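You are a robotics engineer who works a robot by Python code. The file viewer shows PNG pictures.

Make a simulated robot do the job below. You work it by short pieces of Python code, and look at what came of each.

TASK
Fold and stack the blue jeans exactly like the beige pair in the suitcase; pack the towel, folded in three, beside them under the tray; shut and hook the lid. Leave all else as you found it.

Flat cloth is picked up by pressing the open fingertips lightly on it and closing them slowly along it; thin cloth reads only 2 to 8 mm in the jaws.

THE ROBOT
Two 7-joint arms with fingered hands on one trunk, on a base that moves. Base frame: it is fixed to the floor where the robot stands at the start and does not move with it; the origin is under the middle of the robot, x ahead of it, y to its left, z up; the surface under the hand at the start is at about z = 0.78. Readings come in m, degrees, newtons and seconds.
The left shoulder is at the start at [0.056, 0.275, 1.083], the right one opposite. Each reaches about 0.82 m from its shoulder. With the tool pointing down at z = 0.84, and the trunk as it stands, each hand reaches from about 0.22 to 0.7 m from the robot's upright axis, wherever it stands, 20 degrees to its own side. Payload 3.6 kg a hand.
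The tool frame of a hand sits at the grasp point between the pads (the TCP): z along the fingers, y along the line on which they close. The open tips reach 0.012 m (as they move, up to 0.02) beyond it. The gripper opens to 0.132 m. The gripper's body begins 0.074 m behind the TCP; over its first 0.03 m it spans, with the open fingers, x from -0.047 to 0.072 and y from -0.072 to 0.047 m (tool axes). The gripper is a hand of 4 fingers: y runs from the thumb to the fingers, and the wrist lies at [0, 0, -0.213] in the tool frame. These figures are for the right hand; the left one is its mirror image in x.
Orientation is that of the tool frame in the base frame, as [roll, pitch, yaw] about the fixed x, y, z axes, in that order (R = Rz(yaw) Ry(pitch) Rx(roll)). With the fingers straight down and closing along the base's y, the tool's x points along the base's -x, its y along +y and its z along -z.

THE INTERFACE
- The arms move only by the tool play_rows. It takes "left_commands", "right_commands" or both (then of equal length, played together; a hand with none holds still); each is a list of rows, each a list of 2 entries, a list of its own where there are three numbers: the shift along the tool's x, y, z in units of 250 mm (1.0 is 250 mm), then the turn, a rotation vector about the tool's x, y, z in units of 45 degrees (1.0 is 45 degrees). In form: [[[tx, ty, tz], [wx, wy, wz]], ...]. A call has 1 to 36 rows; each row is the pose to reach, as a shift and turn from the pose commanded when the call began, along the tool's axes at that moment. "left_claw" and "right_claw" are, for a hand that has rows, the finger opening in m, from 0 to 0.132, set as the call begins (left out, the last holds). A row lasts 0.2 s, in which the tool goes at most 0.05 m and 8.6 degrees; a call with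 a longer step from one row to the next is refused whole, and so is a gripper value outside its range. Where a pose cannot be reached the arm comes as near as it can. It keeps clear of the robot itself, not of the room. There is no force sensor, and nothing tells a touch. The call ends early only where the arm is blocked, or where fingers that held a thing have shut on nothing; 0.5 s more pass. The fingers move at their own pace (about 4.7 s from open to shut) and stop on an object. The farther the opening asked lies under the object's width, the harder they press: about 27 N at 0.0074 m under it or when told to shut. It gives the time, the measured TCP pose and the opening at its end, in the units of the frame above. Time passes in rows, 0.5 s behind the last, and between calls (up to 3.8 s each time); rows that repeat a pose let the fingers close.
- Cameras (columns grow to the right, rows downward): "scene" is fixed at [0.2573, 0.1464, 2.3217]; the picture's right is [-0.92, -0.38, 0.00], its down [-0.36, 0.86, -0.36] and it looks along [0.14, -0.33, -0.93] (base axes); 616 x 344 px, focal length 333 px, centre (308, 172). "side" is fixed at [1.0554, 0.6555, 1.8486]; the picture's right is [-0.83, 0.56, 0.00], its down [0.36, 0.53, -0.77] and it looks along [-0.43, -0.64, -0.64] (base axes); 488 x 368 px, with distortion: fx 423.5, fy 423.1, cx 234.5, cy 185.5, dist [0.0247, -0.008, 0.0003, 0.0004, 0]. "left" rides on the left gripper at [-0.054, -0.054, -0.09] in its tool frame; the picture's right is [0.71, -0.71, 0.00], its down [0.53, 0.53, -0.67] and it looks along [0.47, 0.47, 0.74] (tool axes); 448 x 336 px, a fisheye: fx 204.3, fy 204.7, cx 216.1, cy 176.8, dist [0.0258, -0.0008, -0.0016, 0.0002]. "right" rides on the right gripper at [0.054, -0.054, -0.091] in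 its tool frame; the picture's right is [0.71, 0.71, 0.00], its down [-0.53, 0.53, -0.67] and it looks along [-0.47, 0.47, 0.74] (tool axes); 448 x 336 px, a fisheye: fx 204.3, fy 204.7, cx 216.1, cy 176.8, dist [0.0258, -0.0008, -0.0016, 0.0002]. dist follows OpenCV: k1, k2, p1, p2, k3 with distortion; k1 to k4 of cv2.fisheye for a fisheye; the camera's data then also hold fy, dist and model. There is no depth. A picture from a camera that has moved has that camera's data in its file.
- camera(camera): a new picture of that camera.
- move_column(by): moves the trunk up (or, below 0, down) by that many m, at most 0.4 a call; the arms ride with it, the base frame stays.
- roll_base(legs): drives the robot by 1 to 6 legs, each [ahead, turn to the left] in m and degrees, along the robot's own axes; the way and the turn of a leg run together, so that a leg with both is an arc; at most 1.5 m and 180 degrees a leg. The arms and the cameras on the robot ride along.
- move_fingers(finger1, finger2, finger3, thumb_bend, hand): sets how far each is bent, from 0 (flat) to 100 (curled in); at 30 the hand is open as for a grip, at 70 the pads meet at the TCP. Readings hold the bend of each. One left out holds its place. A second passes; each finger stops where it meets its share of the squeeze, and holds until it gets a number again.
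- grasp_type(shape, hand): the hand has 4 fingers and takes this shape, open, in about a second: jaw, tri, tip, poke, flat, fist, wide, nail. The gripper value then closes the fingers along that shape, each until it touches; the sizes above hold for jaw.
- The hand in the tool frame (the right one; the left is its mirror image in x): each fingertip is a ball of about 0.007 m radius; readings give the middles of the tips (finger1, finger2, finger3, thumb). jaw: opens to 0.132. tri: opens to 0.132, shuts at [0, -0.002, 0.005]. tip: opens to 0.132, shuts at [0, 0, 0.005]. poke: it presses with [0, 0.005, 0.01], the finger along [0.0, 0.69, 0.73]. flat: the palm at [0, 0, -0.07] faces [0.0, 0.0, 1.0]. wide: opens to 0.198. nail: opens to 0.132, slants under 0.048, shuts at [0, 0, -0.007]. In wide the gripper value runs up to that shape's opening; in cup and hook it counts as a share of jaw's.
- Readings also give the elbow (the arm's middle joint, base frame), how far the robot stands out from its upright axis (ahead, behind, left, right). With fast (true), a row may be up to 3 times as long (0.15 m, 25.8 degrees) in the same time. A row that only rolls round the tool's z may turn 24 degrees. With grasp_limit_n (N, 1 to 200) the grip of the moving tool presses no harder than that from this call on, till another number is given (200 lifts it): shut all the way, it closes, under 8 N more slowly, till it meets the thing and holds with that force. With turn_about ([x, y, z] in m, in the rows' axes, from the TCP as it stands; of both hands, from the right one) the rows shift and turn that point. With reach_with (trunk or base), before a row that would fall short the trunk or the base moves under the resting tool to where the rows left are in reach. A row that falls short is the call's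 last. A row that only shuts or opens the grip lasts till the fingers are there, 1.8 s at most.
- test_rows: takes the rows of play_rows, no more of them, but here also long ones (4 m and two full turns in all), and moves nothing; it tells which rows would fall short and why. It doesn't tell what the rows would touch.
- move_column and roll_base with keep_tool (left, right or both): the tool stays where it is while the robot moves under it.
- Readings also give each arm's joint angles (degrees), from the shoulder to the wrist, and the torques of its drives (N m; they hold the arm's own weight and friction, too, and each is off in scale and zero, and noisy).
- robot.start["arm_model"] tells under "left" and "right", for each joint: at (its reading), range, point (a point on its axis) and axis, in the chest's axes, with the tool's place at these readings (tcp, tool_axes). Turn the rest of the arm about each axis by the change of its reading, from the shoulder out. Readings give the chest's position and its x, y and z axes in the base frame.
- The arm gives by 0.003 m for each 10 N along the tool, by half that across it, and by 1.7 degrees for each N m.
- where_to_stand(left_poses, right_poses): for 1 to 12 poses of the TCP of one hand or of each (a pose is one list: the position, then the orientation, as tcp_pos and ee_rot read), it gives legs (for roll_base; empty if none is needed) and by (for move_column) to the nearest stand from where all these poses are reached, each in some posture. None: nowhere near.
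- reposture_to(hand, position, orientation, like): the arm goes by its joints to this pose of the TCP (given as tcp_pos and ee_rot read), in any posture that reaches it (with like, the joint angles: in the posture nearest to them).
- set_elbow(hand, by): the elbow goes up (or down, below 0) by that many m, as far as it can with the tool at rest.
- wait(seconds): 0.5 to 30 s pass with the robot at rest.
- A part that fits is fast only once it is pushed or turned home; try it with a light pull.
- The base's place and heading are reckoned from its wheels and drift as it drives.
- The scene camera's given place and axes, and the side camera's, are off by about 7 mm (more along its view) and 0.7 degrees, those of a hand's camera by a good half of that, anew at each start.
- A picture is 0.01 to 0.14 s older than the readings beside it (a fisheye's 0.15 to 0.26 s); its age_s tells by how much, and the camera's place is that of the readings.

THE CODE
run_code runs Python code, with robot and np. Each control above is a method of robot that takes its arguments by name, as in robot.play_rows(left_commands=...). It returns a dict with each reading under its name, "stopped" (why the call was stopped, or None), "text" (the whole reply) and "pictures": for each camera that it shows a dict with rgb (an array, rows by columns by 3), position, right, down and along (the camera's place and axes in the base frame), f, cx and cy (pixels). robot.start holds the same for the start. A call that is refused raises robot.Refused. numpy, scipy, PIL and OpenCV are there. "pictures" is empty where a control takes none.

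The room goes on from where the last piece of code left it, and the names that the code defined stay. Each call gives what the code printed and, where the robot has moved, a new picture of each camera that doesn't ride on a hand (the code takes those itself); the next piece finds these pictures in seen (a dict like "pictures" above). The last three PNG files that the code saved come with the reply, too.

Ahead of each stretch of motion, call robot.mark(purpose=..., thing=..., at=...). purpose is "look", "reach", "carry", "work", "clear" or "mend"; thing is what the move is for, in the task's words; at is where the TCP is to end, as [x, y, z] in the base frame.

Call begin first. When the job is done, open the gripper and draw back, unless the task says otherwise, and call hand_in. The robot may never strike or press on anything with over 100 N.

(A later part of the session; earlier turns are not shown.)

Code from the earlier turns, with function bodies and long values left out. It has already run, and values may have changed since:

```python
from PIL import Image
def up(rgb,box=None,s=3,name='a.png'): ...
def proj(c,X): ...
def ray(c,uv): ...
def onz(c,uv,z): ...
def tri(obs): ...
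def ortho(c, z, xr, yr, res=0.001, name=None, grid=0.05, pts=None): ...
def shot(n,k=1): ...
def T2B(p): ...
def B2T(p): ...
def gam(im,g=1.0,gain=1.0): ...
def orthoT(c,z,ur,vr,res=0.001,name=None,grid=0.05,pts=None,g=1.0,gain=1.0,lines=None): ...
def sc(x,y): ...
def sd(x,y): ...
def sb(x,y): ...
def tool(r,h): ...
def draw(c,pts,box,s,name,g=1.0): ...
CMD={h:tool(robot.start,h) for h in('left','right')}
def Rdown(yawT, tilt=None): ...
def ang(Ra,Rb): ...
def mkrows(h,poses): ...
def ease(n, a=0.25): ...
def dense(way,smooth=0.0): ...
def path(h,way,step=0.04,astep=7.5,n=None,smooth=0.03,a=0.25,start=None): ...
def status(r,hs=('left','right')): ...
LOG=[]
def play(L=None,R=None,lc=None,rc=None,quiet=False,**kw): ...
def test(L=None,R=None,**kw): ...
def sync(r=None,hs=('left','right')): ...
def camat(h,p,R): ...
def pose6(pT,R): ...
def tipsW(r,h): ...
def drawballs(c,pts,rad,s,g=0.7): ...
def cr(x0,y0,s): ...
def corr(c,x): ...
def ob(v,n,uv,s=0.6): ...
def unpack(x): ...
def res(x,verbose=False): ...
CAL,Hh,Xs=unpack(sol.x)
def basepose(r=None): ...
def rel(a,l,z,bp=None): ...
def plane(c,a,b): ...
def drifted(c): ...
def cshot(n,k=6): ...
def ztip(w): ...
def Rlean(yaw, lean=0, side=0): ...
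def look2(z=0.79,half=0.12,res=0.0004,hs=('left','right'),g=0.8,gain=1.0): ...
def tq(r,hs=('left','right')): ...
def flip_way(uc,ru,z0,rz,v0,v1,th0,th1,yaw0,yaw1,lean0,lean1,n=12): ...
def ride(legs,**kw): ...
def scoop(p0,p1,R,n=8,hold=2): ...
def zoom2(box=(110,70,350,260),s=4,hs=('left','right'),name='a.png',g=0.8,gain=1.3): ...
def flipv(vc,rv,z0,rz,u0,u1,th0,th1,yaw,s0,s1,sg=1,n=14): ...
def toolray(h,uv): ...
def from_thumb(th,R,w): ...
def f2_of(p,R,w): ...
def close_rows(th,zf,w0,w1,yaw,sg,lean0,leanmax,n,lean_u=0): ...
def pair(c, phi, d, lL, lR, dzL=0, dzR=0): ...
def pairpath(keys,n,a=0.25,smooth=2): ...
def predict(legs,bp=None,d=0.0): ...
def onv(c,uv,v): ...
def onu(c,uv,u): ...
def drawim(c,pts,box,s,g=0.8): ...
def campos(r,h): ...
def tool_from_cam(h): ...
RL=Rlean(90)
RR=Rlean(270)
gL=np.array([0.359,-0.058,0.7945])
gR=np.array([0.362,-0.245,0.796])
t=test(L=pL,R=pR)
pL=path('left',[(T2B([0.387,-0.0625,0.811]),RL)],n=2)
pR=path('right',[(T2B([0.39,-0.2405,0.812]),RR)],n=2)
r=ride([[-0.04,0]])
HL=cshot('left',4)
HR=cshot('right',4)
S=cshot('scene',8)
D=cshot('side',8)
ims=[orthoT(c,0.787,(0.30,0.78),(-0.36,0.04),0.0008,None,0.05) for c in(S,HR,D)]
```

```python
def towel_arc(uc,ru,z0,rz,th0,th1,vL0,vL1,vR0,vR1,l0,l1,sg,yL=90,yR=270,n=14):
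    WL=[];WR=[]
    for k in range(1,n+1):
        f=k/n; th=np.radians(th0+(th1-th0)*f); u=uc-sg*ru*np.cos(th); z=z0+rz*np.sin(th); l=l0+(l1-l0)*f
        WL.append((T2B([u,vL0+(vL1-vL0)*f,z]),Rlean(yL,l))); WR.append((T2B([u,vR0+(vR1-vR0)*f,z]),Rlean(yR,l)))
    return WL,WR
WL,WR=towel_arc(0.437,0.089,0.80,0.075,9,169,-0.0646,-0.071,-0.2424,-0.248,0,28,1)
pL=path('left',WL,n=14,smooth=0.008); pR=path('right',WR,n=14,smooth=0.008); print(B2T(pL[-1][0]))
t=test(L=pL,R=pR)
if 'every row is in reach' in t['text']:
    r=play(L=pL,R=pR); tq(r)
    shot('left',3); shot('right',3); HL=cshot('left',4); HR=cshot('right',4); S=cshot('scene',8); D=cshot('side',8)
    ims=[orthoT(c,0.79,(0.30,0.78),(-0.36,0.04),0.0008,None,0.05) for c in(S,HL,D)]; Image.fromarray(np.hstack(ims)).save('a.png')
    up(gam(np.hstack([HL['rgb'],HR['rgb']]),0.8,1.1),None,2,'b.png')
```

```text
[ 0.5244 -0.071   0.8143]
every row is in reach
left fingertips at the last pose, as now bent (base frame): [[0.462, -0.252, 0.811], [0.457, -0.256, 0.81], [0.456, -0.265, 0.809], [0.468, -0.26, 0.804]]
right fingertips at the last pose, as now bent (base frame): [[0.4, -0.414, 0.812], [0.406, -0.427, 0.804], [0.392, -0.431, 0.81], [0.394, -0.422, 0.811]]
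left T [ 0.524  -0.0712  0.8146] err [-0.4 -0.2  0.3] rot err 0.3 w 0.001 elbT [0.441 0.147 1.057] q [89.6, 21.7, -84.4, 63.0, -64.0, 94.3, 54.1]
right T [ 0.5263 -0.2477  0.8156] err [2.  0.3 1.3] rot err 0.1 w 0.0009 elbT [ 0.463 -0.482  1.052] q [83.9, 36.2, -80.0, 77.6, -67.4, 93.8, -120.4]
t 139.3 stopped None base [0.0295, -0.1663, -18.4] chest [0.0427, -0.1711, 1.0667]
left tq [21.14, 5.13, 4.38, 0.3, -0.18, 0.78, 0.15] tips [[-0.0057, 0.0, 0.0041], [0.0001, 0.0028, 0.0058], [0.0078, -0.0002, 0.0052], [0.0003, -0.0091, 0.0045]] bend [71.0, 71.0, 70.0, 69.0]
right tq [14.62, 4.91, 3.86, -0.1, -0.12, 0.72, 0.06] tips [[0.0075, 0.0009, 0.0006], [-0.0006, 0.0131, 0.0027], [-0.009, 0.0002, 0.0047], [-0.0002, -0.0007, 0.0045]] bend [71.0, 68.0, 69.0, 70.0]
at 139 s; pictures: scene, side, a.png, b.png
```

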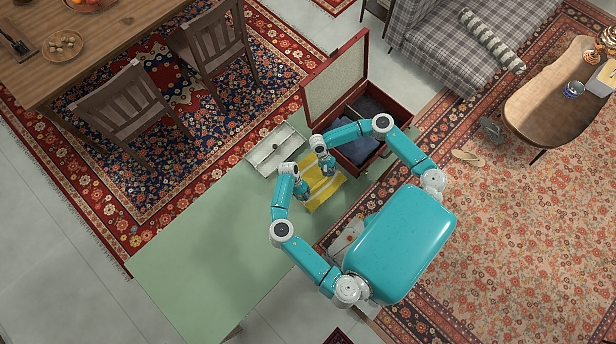

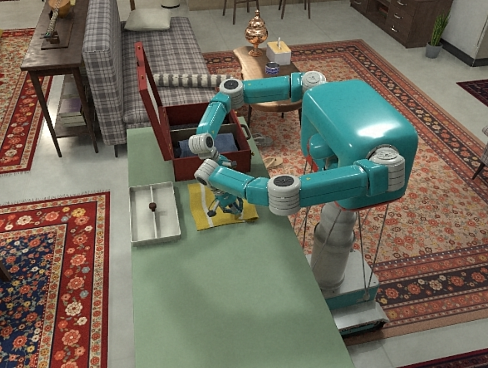

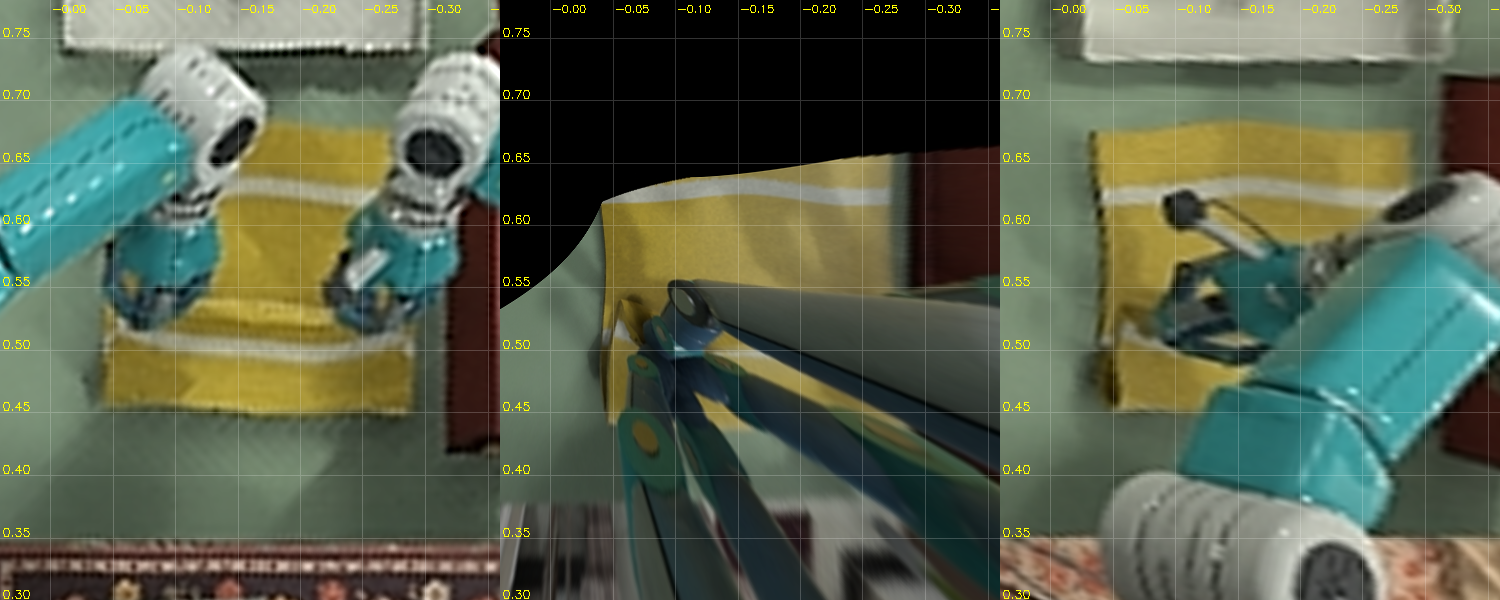

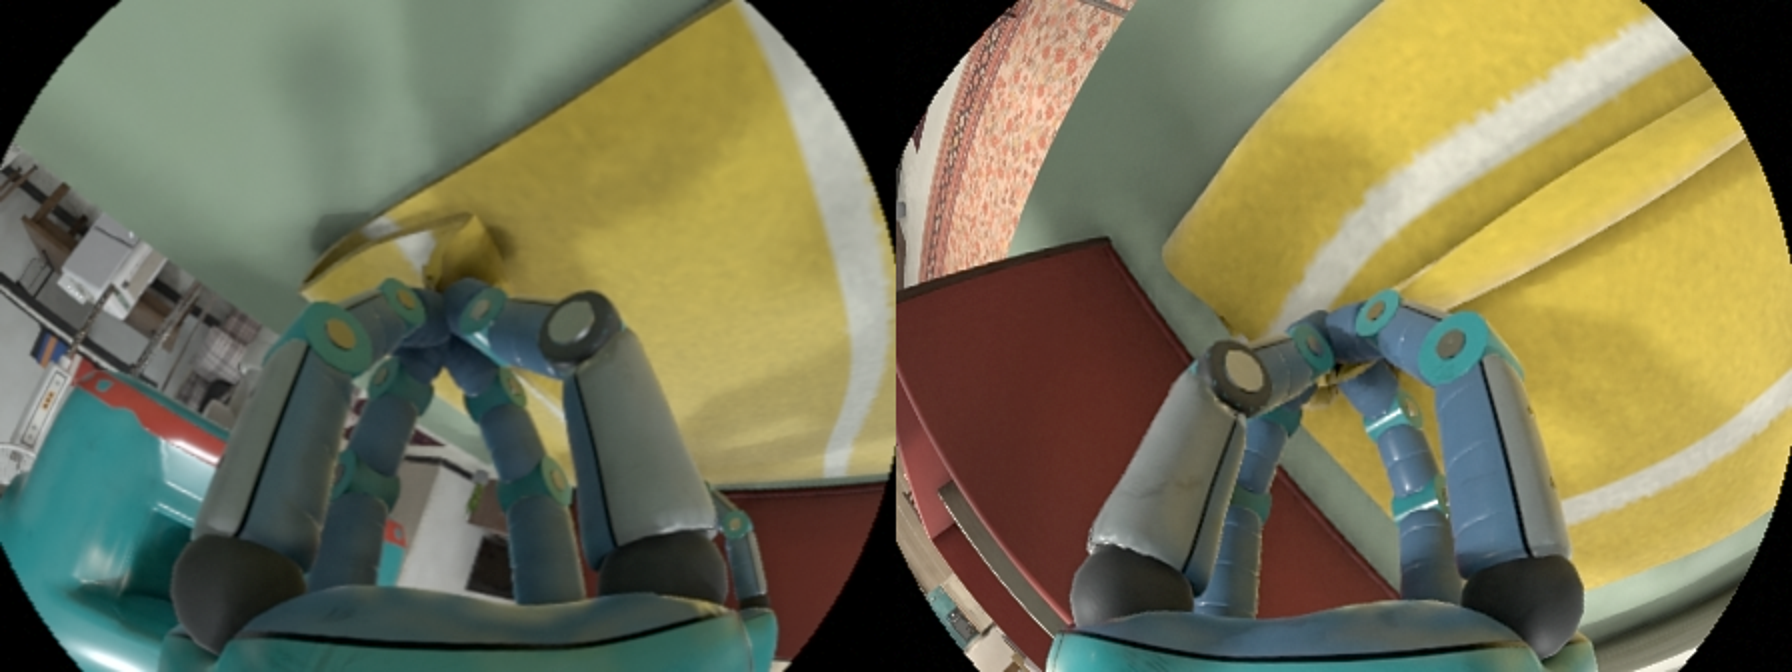

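```python
import inspect
S=cshot('scene'); D=cshot('side')
a=orthoT(S,0.79,(0.36,0.80),(-0.40,0.06),0.0007,None,0.05,g=0.8)
b=orthoT(D,0.79,(0.36,0.80),(-0.40,0.06),0.0007,None,0.05,g=0.8)
Image.fromarray(np.hstack([a,b])).save('c.png')
look2(z=0.795,half=0.14,res=0.0005)
```

```text
at 139 s; pictures: c.png, a.png, b.png
```

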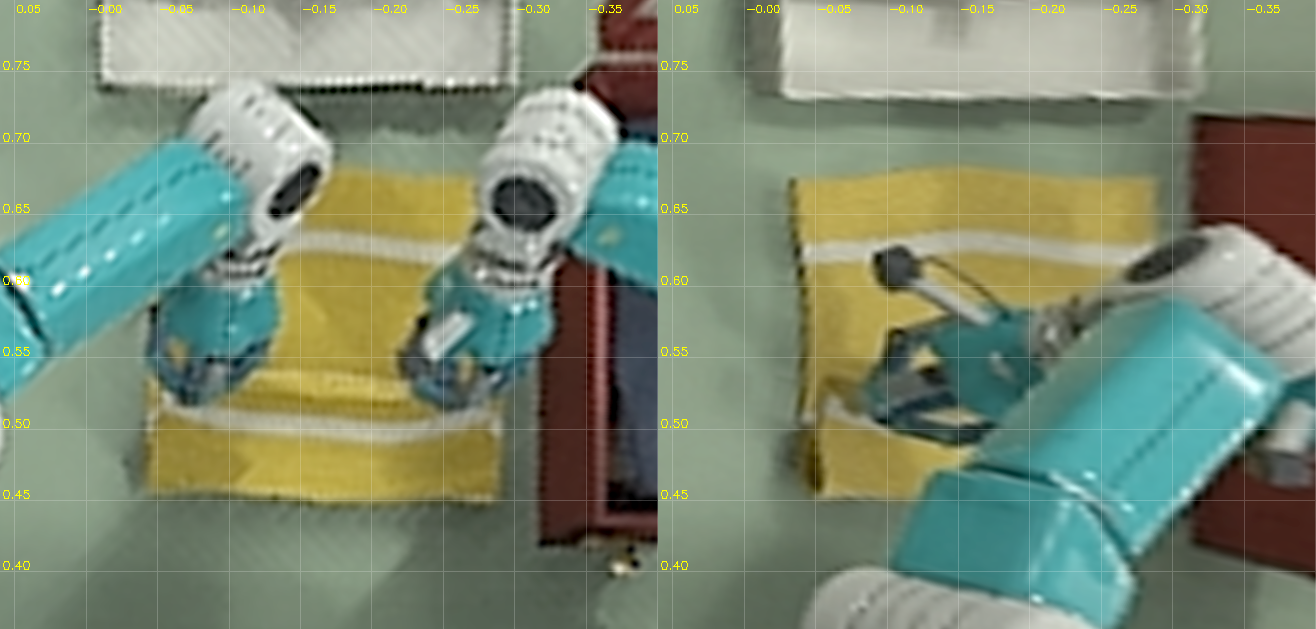

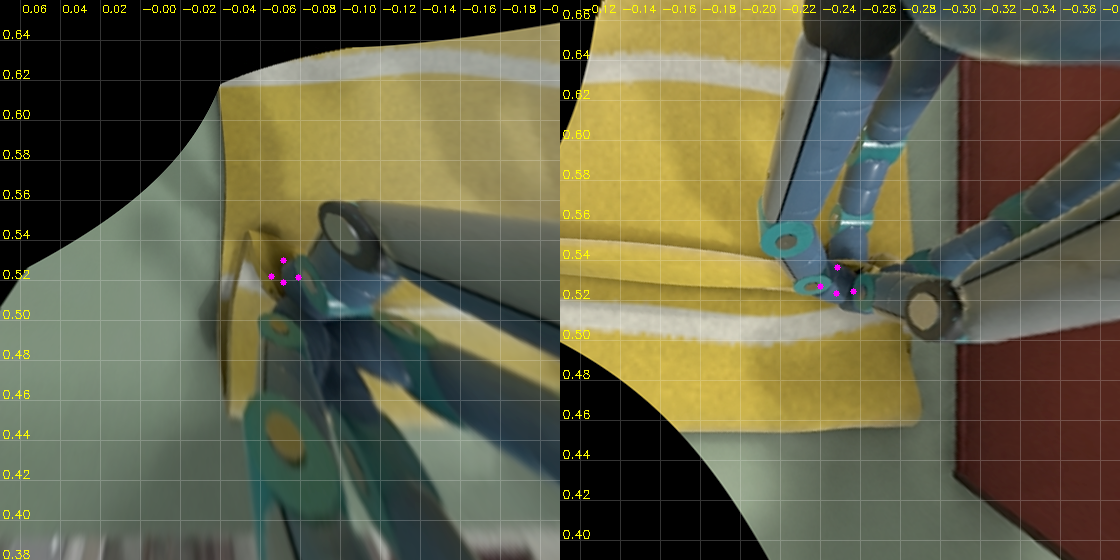

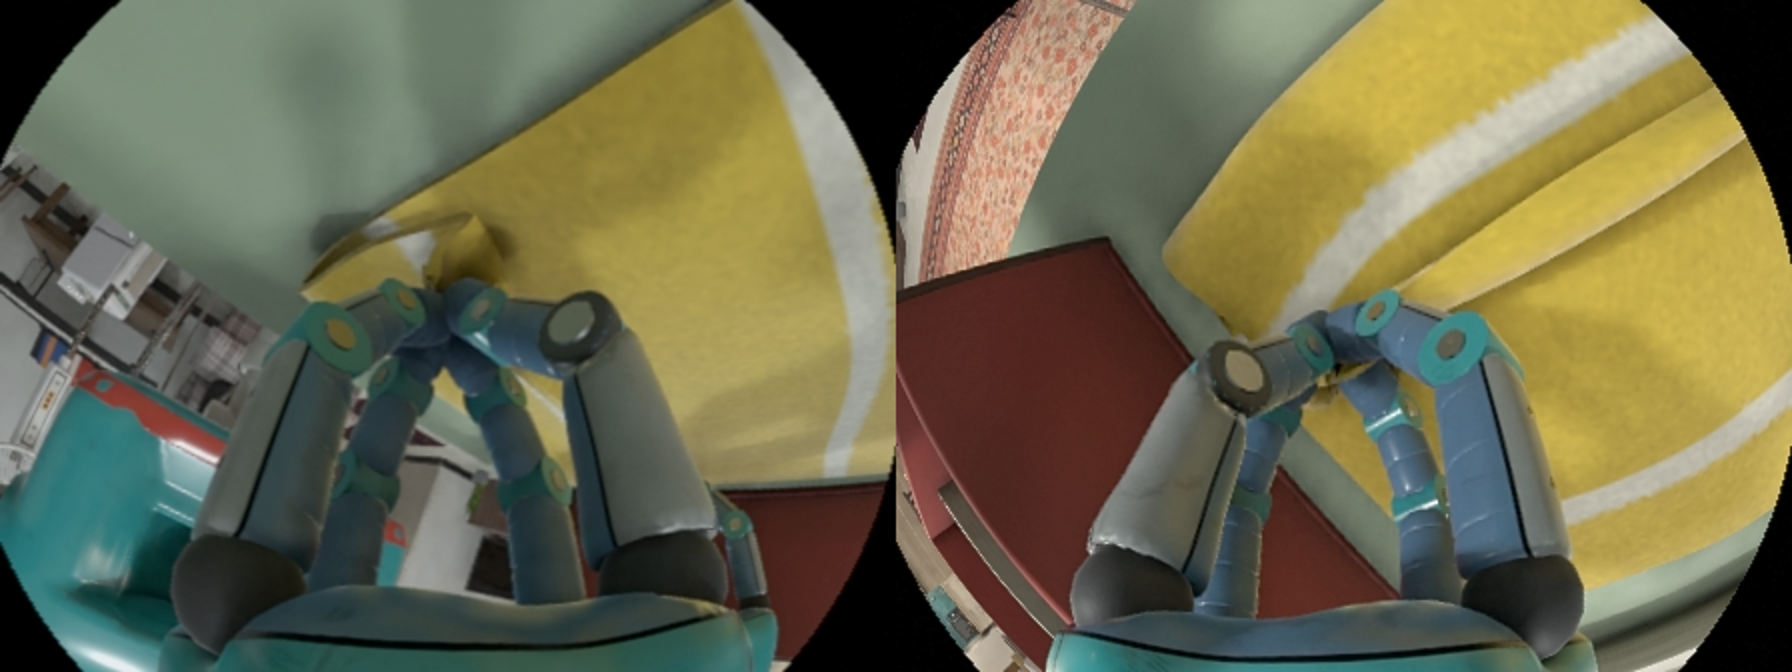

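```python
print(list(robot.start['pictures'].keys()))
c0=corr(robot.start['pictures']['scene'],CAL['scene']); d0=corr(robot.start['pictures']['side'],CAL['side'])
a=orthoT(c0,0.787,(0.30,0.80),(-0.36,0.06),0.0007,None,0.05,g=0.8)
b=orthoT(d0,0.787,(0.30,0.80),(-0.36,0.06),0.0007,None,0.05,g=0.8)
Image.fromarray(np.hstack([a,b])).save('c.png')
up(gam(D['rgb'],0.8,1.0),(180,100,420,280),5,'a.png')
```

```text
['scene', 'right', 'left', 'side']
at 139 s; pictures: c.png, a.png
```

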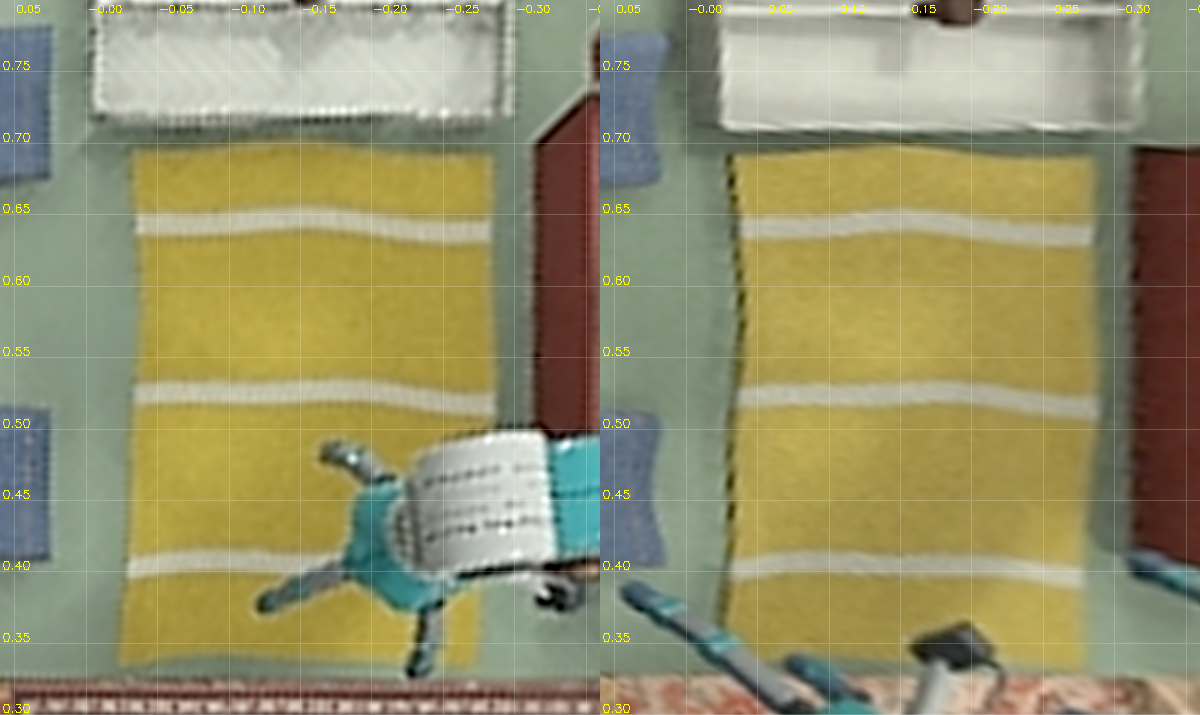

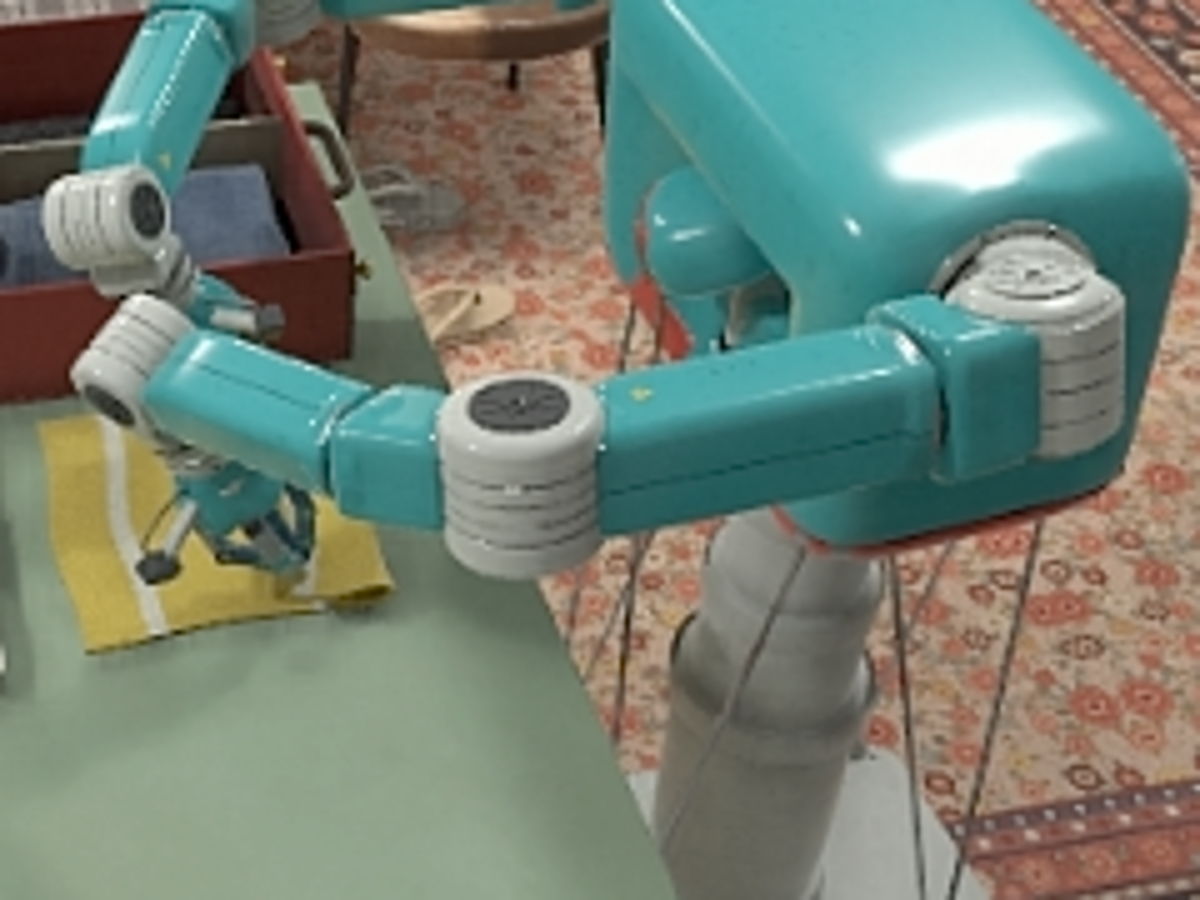

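```python
for r in LOG[-9:]:
    s='t=%.1f '%r['time_s']
    for h in('left','right'):
        if h+'_tcp_pos' in r:
            p,R=tool(r,h); z=B2T(R[:,2])
            s+='| %s %s zdir %s w=%.4f '%(h[0],np.round(B2T(p),4),np.round(z,2),r[h+'_width'])
    print(s)
```

```text
t=120.9 | l [ 0.2271 -0.0302  0.9532] zdir [ 0.  0. -1.] w=0.1320 | r [ 0.2852 -0.2537  0.9543] zdir [ 0. -0. -1.] w=0.1320 
t=124.2 | l [ 0.5692 -0.0018  0.9528] zdir [-0.  0. -1.] w=0.1320 | r [ 0.583  -0.2324  0.9541] zdir [ 0.   -0.01 -1.  ] w=0.1320 
t=128.0 | l [ 0.3652 -0.0576  0.8348] zdir [ 0. -0. -1.] w=0.0592 | r [ 0.3666 -0.2429  0.8351] zdir [-0.   -0.01 -1.  ] w=0.0597 
t=129.7 | l [ 0.3596 -0.058   0.7949] zdir [ 0. -0. -1.] w=0.0594 | r [ 0.3637 -0.2446  0.797 ] zdir [ 0. -0. -1.] w=0.0600 
t=132.6 | l [ 0.3884 -0.0593  0.7955] zdir [-0.   -0.01 -1.  ] w=0.0016 | r [ 0.3923 -0.2436  0.797 ] zdir [ 0. -0. -1.] w=0.0008 
t=133.8 | l [ 0.3878 -0.0592  0.8143] zdir [-0.   -0.01 -1.  ] w=0.0013 | r [ 0.3917 -0.243   0.8157] zdir [ 0.  0. -1.] w=0.0007 
t=134.6 | l [ 0.3877 -0.0623  0.8113] zdir [-0. -0. -1.] w=0.0012 | r [ 0.3913 -0.2405  0.8119] zdir [ 0. -0. -1.] w=0.0006 
t=136.0 | l [ 0.3467 -0.0643  0.8113] zdir [ 0. -0. -1.] w=0.0012 | r [ 0.3507 -0.2426  0.8115] zdir [ 0. -0. -1.] w=0.0006 
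t=139.3 | l [ 0.524  -0.0712  0.8146] zdir [-0.47 -0.   -0.88] w=0.0010 | r [ 0.5263 -0.2477  0.8156] zdir [-0.47  0.   -0.88] w=0.0009 
at 139 s; pictures: none, as the robot has not moved
```

```python
def P(u,v,z): return T2B([u,v,z])
L=path('left',[(P(0.555,-0.071,0.815),Rlean(90,15)),(P(0.60,-0.071,0.84),Rlean(90,5)),(P(0.674,-0.072,0.835),Rlean(90,0)),(P(0.674,-0.072,0.7945),Rlean(90,0))],n=14)
R=path('right',[(P(0.555,-0.246,0.815),Rlean(270,15)),(P(0.60,-0.246,0.84),Rlean(270,5)),(P(0.674,-0.246,0.835),Rlean(270,0)),(P(0.674,-0.246,0.796),Rlean(270,0))],n=14)
t=test(L,R)
```

```text
every row is in reach
left fingertips at the last pose, as now bent (base frame): [[0.603, -0.309, 0.79], [0.598, -0.312, 0.788], [0.598, -0.321, 0.789], [0.609, -0.317, 0.789]]
right fingertips at the last pose, as now bent (base frame): [[0.54, -0.47, 0.796], [0.55, -0.481, 0.794], [0.534, -0.485, 0.792], [0.537, -0.476, 0.792]]
at 139 s; pictures: scene, side
```

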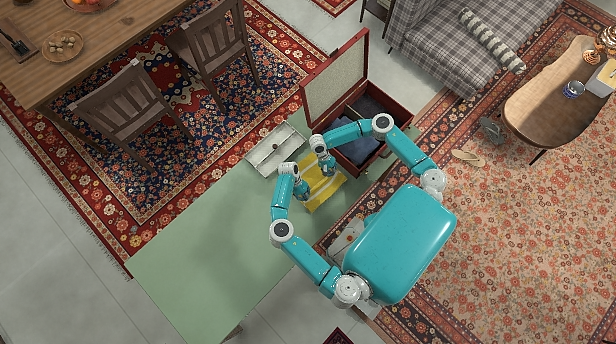

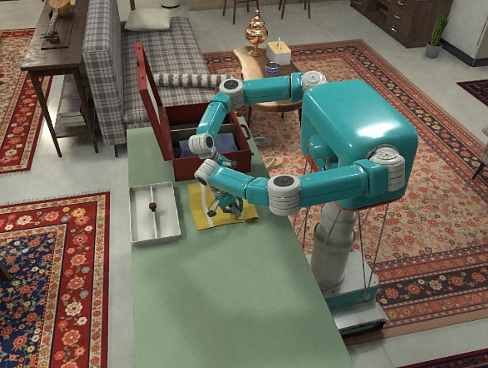

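```python
robot.mark(purpose='work',thing='towel, near third',at=list(P(0.514,-0.071,0.815)))
L=path('left',[(P(0.5135,-0.070,0.8155),Rlean(90,28))],n=3); R=path('right',[(P(0.5135,-0.247,0.8155),Rlean(270,28))],n=3)
r=play(L,R)
robot.mark(purpose='clear',thing='towel, near third',at=list(P(0.57,-0.071,0.82)))
L=[CMD['left']]*4+path('left',[(P(0.545,-0.071,0.813),Rlean(90,20)),(P(0.585,-0.072,0.814),Rlean(90,10)),(P(0.615,-0.072,0.835),Rlean(90,4))],n=8,smooth=0.015)
R=[CMD['right']]*4+path('right',[(P(0.545,-0.246,0.813),Rlean(270,20)),(P(0.585,-0.246,0.814),Rlean(270,10)),(P(0.615,-0.246,0.835),Rlean(270,4))],n=8,smooth=0.015)
r=play(L,R,lc=0.034,rc=0.034)
S=cshot('scene'); D=cshot('side')
a=orthoT(S,0.79,(0.36,0.80),(-0.40,0.06),0.0007,None,0.05,g=0.8)
b=orthoT(D,0.79,(0.36,0.80),(-0.40,0.06),0.0007,None,0.05,g=0.8)
Image.fromarray(np.hstack([a,b])).save('c.png')
look2(z=0.79,half=0.16,res=0.0005)
```

```text
left T [ 0.514  -0.0702  0.8151] err [ 0.5 -0.2 -0.4] rot err 0.3 w 0.001 elbT [0.44  0.155 1.059] q [89.5, 23.3, -84.4, 67.1, -64.0, 93.2, 56.5]
right T [ 0.5157 -0.246   0.8164] err [2.2 1.  0.9] rot err 0.1 w 0.0009 elbT [ 0.462 -0.485  1.057] q [84.6, 37.2, -81.2, 80.9, -66.4, 92.1, -118.6]
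t 140.1 stopped None base [0.0295, -0.1664, -18.4] chest [0.0427, -0.1709, 1.0664]
left T [ 0.6148 -0.0715  0.8338] err [-0.2  0.5 -1.2] rot err 0.3 w 0.033 elbT [0.442 0.145 1.09 ] q [95.4, 23.2, -86.1, 63.0, -77.8, 81.9, 54.3]
right T [ 0.6167 -0.2462  0.8355] err [ 1.7 -0.2  0.5] rot err 0.3 w 0.0344 elbT [ 0.465 -0.478  1.086] q [90.1, 37.5, -82.0, 77.1, -82.1, 83.5, -120.2]
t 144.3 stopped None base [0.0295, -0.1663, -18.4] chest [0.0429, -0.1711, 1.0664]
at 144 s; pictures: scene, side, c.png, a.png, b.png
```

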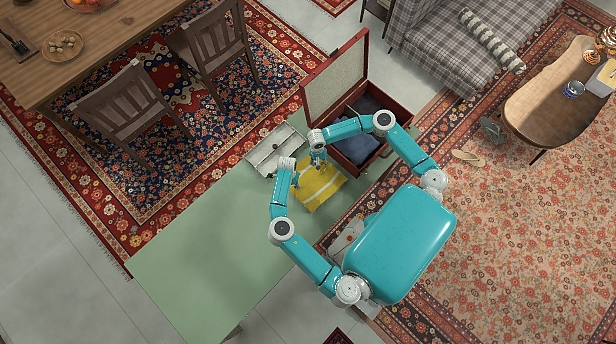

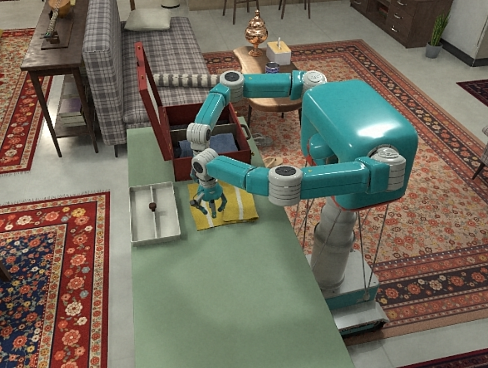

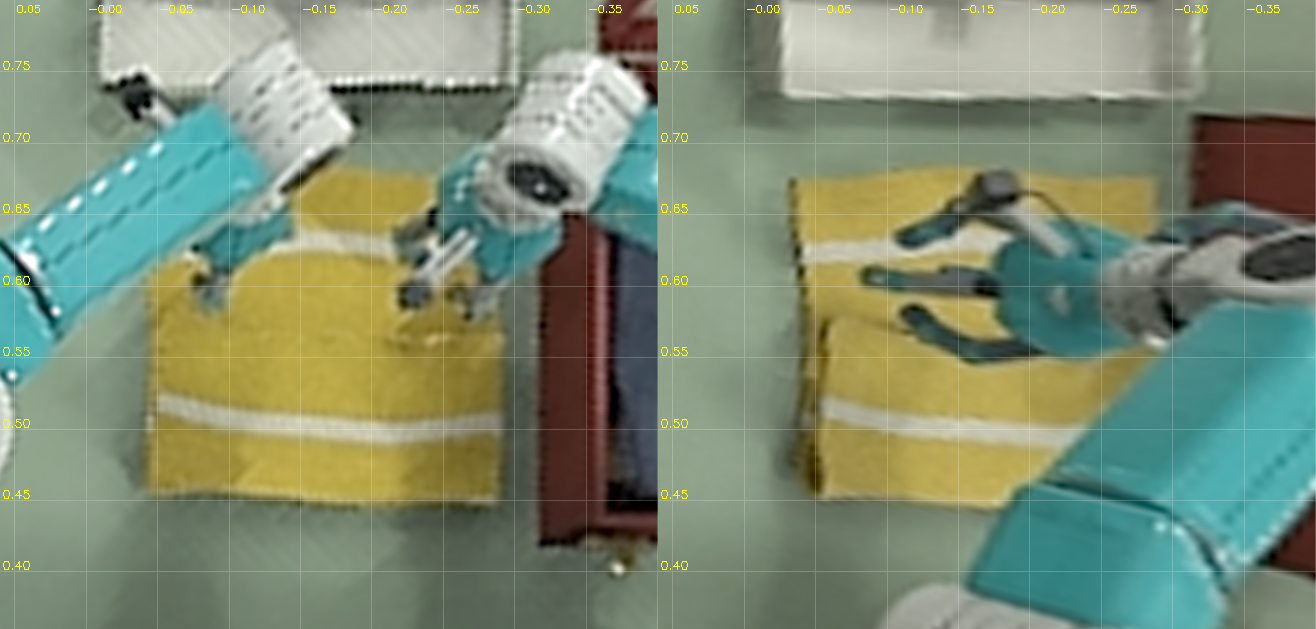

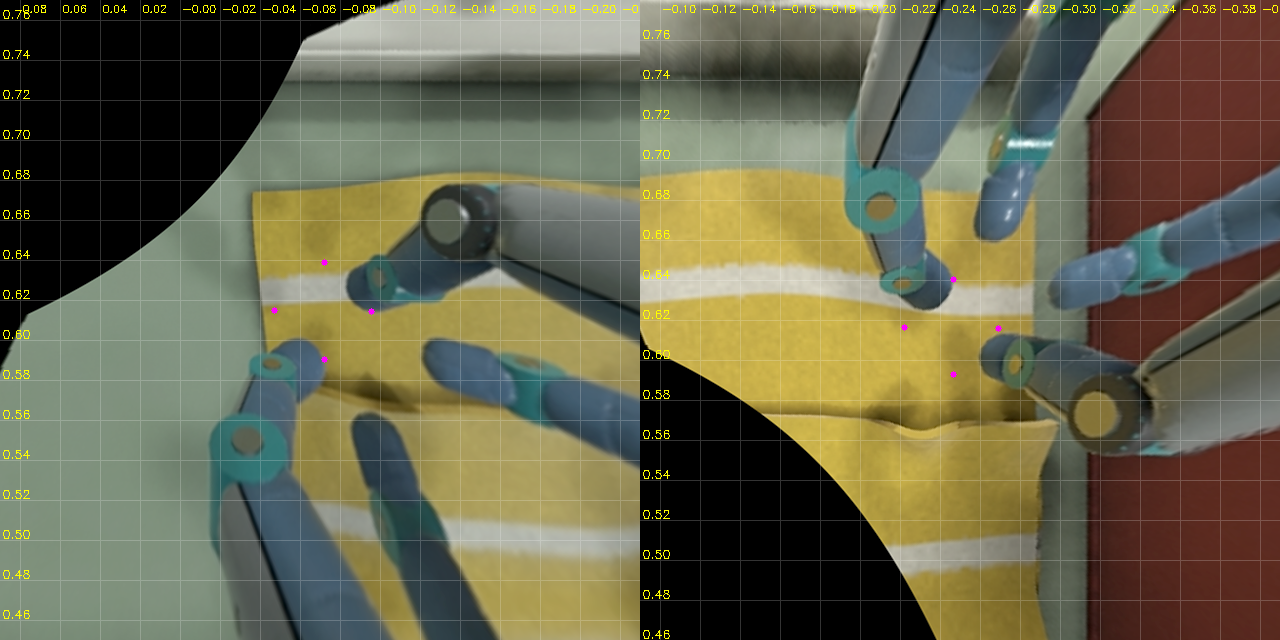

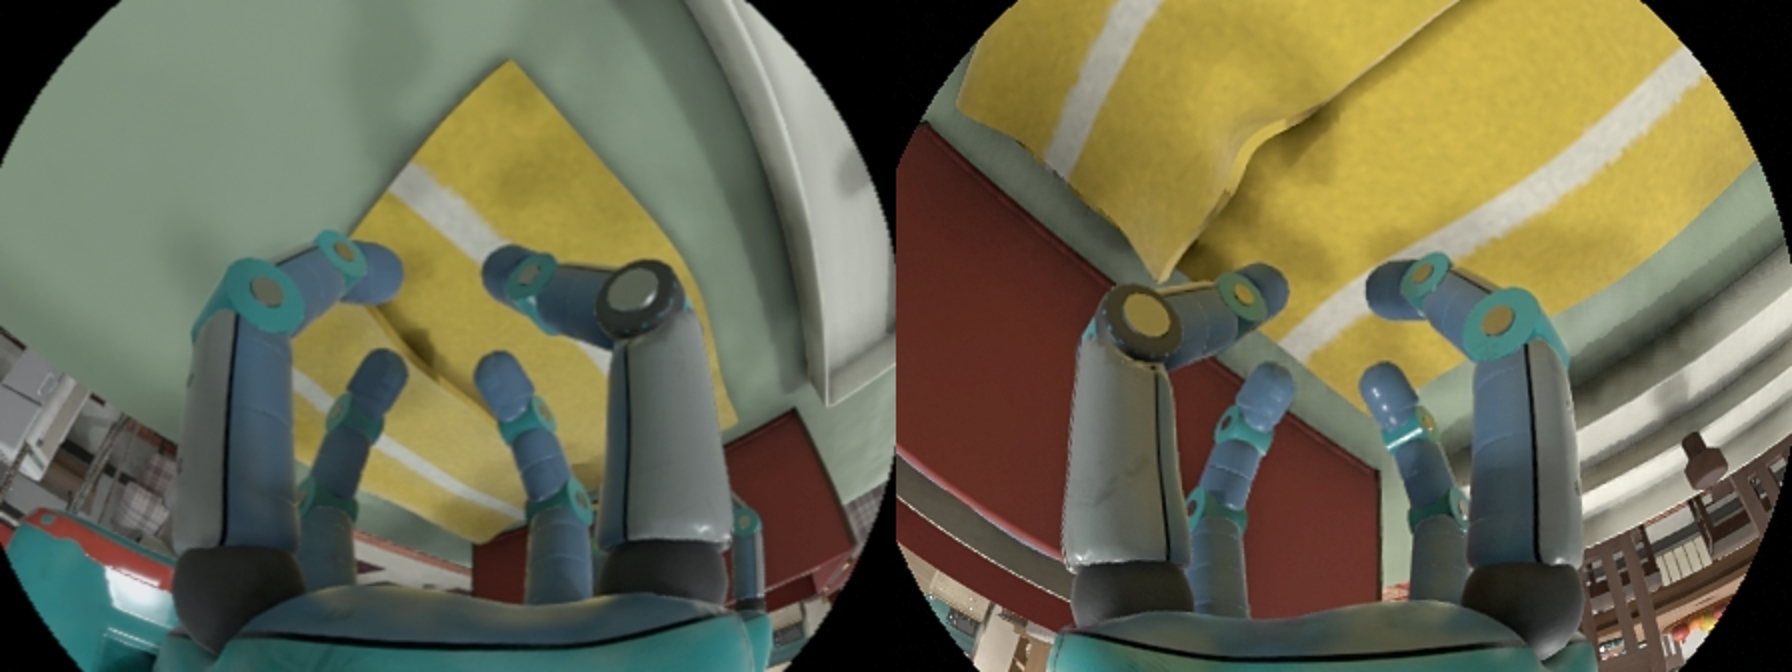

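```python
robot.mark(purpose='reach',thing='towel, far edge',at=list(P(0.675,-0.07,0.795)))
L=path('left',[(P(0.674,-0.070,0.828),Rlean(90,0)),(P(0.674,-0.070,0.7945),Rlean(90,0))],n=8,smooth=0.02)
R=path('right',[(P(0.680,-0.246,0.829),Rlean(270,0)),(P(0.680,-0.246,0.796),Rlean(270,0))],n=8,smooth=0.02)
r=play(L,R,lc=0.058,rc=0.058); print(tq(r))
zoom2()
```

```text
left T [ 0.6733 -0.0697  0.7942] err [-0.7  0.3 -0.3] rot err 0.2 w 0.0565 elbT [0.438 0.089 1.055] q [92.4, 11.6, -87.4, 37.3, -80.4, 78.9, 39.9]
right T [ 0.6815 -0.2456  0.7995] err [1.5 0.4 3.5] rot err 0.3 w 0.0582 elbT [ 0.469 -0.435  1.06 ] q [88.0, 28.5, -83.1, 56.2, -85.7, 79.5, -132.2]
t 146.3 stopped None base [0.0295, -0.1663, -18.4] chest [0.0423, -0.1709, 1.0666]
left tq [22.51, 4.14, 3.83, 0.68, 0.02, 0.28, 0.22] tips [[-0.0366, 0.0002, 0.0056], [0.0003, 0.0354, 0.0064], [0.0346, 0.0003, 0.0056], [0.0002, -0.0363, 0.0062]] bend [52.0, 52.0, 53.0, 53.0]
right tq [13.48, 3.72, 3.03, -0.84, -0.09, -0.06, 0.0] tips [[0.0352, 0.0002, 0.0052], [0.0005, 0.0348, 0.0045], [-0.0358, 0.0001, 0.0043], [0.0, -0.0359, 0.0049]] bend [53.0, 53.0, 52.0, 52.0]
None
at 146 s; pictures: scene, side, a.png
```

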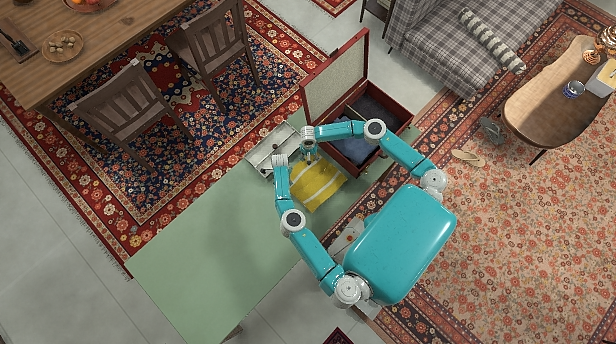

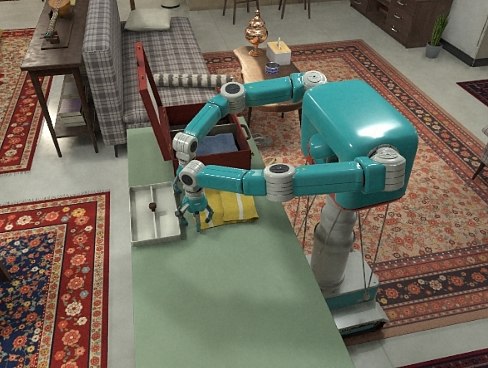

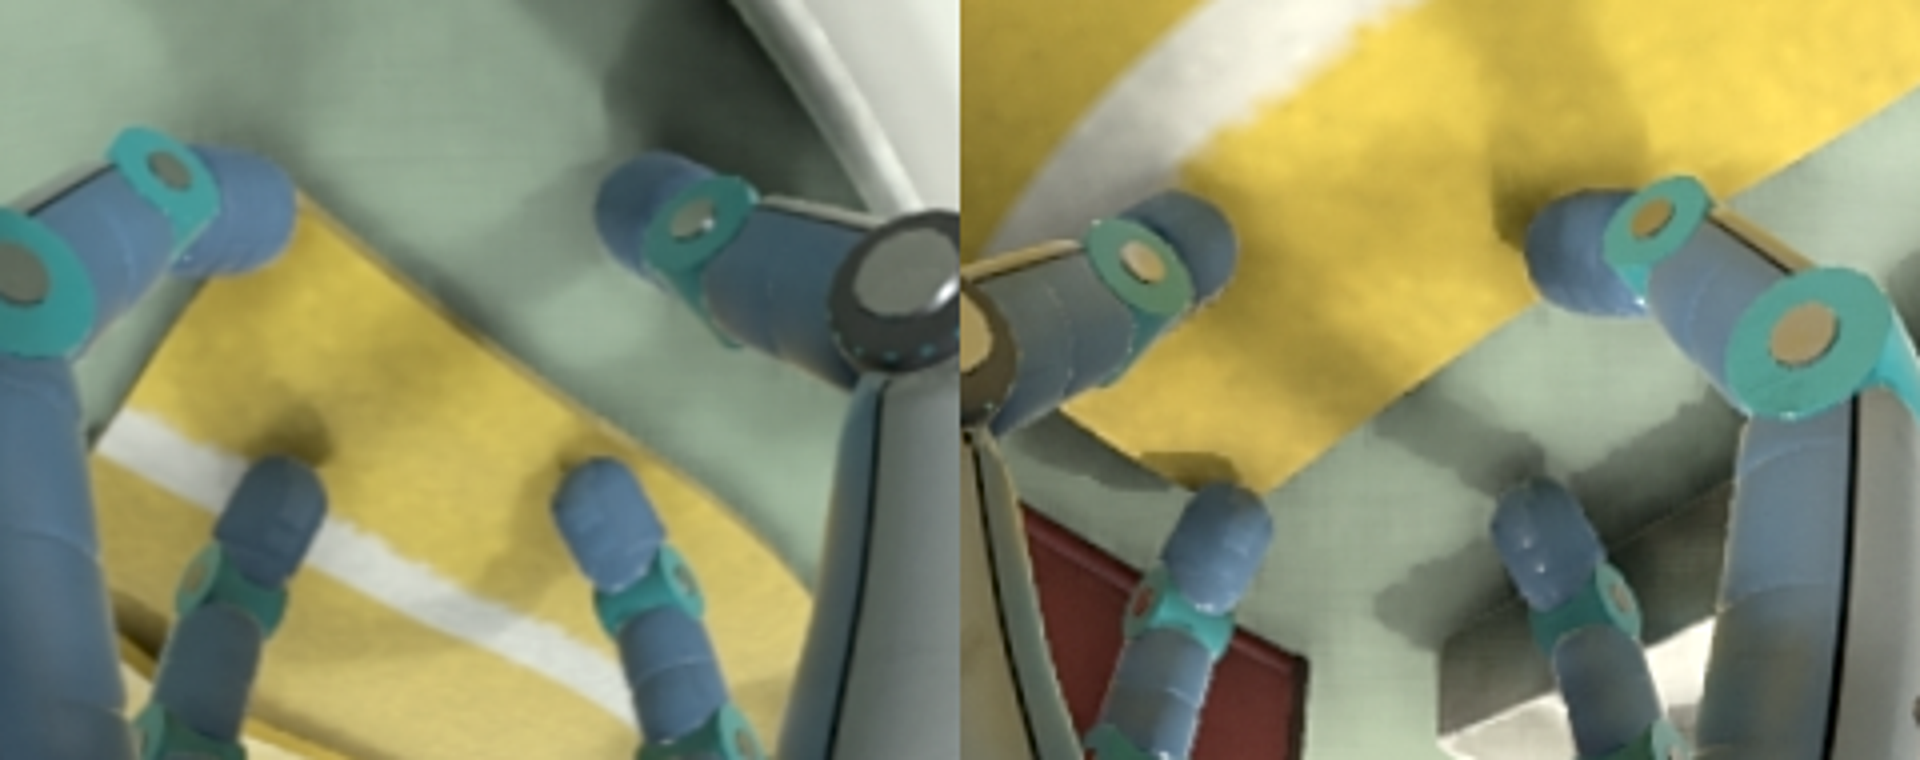

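```python
robot.mark(purpose='reach',thing='towel, far edge',at=list(P(0.647,-0.07,0.793)))
L=scoop((0.674,-0.070,0.7922),(0.6465,-0.070,0.7925),Rlean(90,0),n=10,hold=2)
R=scoop((0.680,-0.246,0.7972),(0.652,-0.246,0.7972),Rlean(270,0),n=10,hold=2)
r=play(L,R,lc=0.0,rc=0.0); tq(r)
robot.mark(purpose='work',thing='towel, far third',at=list(P(0.645,-0.073,0.815)))
L=path('left',[(P(0.6455,-0.073,0.814),Rlean(90,-2))],n=3); R=path('right',[(P(0.651,-0.243,0.817),Rlean(270,-2))],n=3)
r=play(L,R); tq(r)
zoom2(box=(90,40,370,260),s=3)
D=cshot('side'); up(gam(D['rgb'],0.8,1.0),(150,160,290,250),7,'c.png')
```

```text
left T [ 0.6459 -0.07    0.7947] err [-0.6 -0.   2.2] rot err 0.2 w 0.0017 elbT [0.441 0.125 1.065] q [92.4, 18.5, -88.2, 53.7, -81.7, 76.9, 49.6]
right T [ 0.6546 -0.2448  0.8018] err [2.6 1.2 4.6] rot err 0.4 w 0.0034 elbT [ 0.467 -0.46   1.066] q [87.9, 33.1, -83.6, 68.1, -87.0, 78.6, -124.7]
t 149.2 stopped None base [0.0295, -0.1663, -18.4] chest [0.0421, -0.1708, 1.0666]
left tq [19.2, 3.98, 2.74, 0.86, 0.01, 0.57, 0.18] tips [[-0.0109, -0.0008, 0.0052], [-0.0001, 0.0105, 0.0058], [0.0087, -0.0005, -0.0019], [-0.0005, -0.005, 0.0069]] bend [67.0, 68.0, 72.0, 70.0]
right tq [11.91, 3.3, 2.18, -0.25, 0.2, 0.23, -0.02] tips [[0.0071, 0.0, -0.0045], [-0.0005, 0.0044, 0.0091], [-0.0122, -0.0003, 0.0071], [-0.0001, -0.0086, 0.0076]] bend [74.0, 67.0, 66.0, 70.0]
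left T [ 0.6452 -0.0721  0.813 ] err [-0.3  0.9 -1. ] rot err 0.1 w 0.0015 elbT [0.442 0.133 1.08 ] q [94.3, 20.7, -88.1, 58.5, -82.5, 76.6, 52.7]
right T [ 0.6526 -0.2434  0.8172] err [ 1.6 -0.4  0.2] rot err 0.4 w 0.0027 elbT [ 0.467 -0.465  1.077] q [89.3, 34.7, -83.3, 71.6, -87.6, 78.9, -122.4]
t 150.2 stopped None base [0.0295, -0.1663, -18.4] chest [0.0425, -0.1709, 1.0663]
left tq [23.23, 4.74, 5.18, 0.48, -0.04, 0.25, 0.15] tips [[-0.011, 0.0011, 0.0053], [-0.0001, 0.0105, 0.0058], [0.0087, -0.0005, -0.0019], [-0.0005, -0.005, 0.0069]] bend [67.0, 68.0, 72.0, 70.0]
right tq [17.02, 4.53, 5.29, -0.64, 0.06, 0.03, -0.02] tips [[0.0071, 0.0005, -0.0037], [-0.0005, 0.0044, 0.0091], [-0.0122, -0.0003, 0.0071], [-0.0001, -0.0086, 0.0076]] bend [73.0, 67.0, 66.0, 70.0]
at 150 s; pictures: scene, side, a.png, c.png
```

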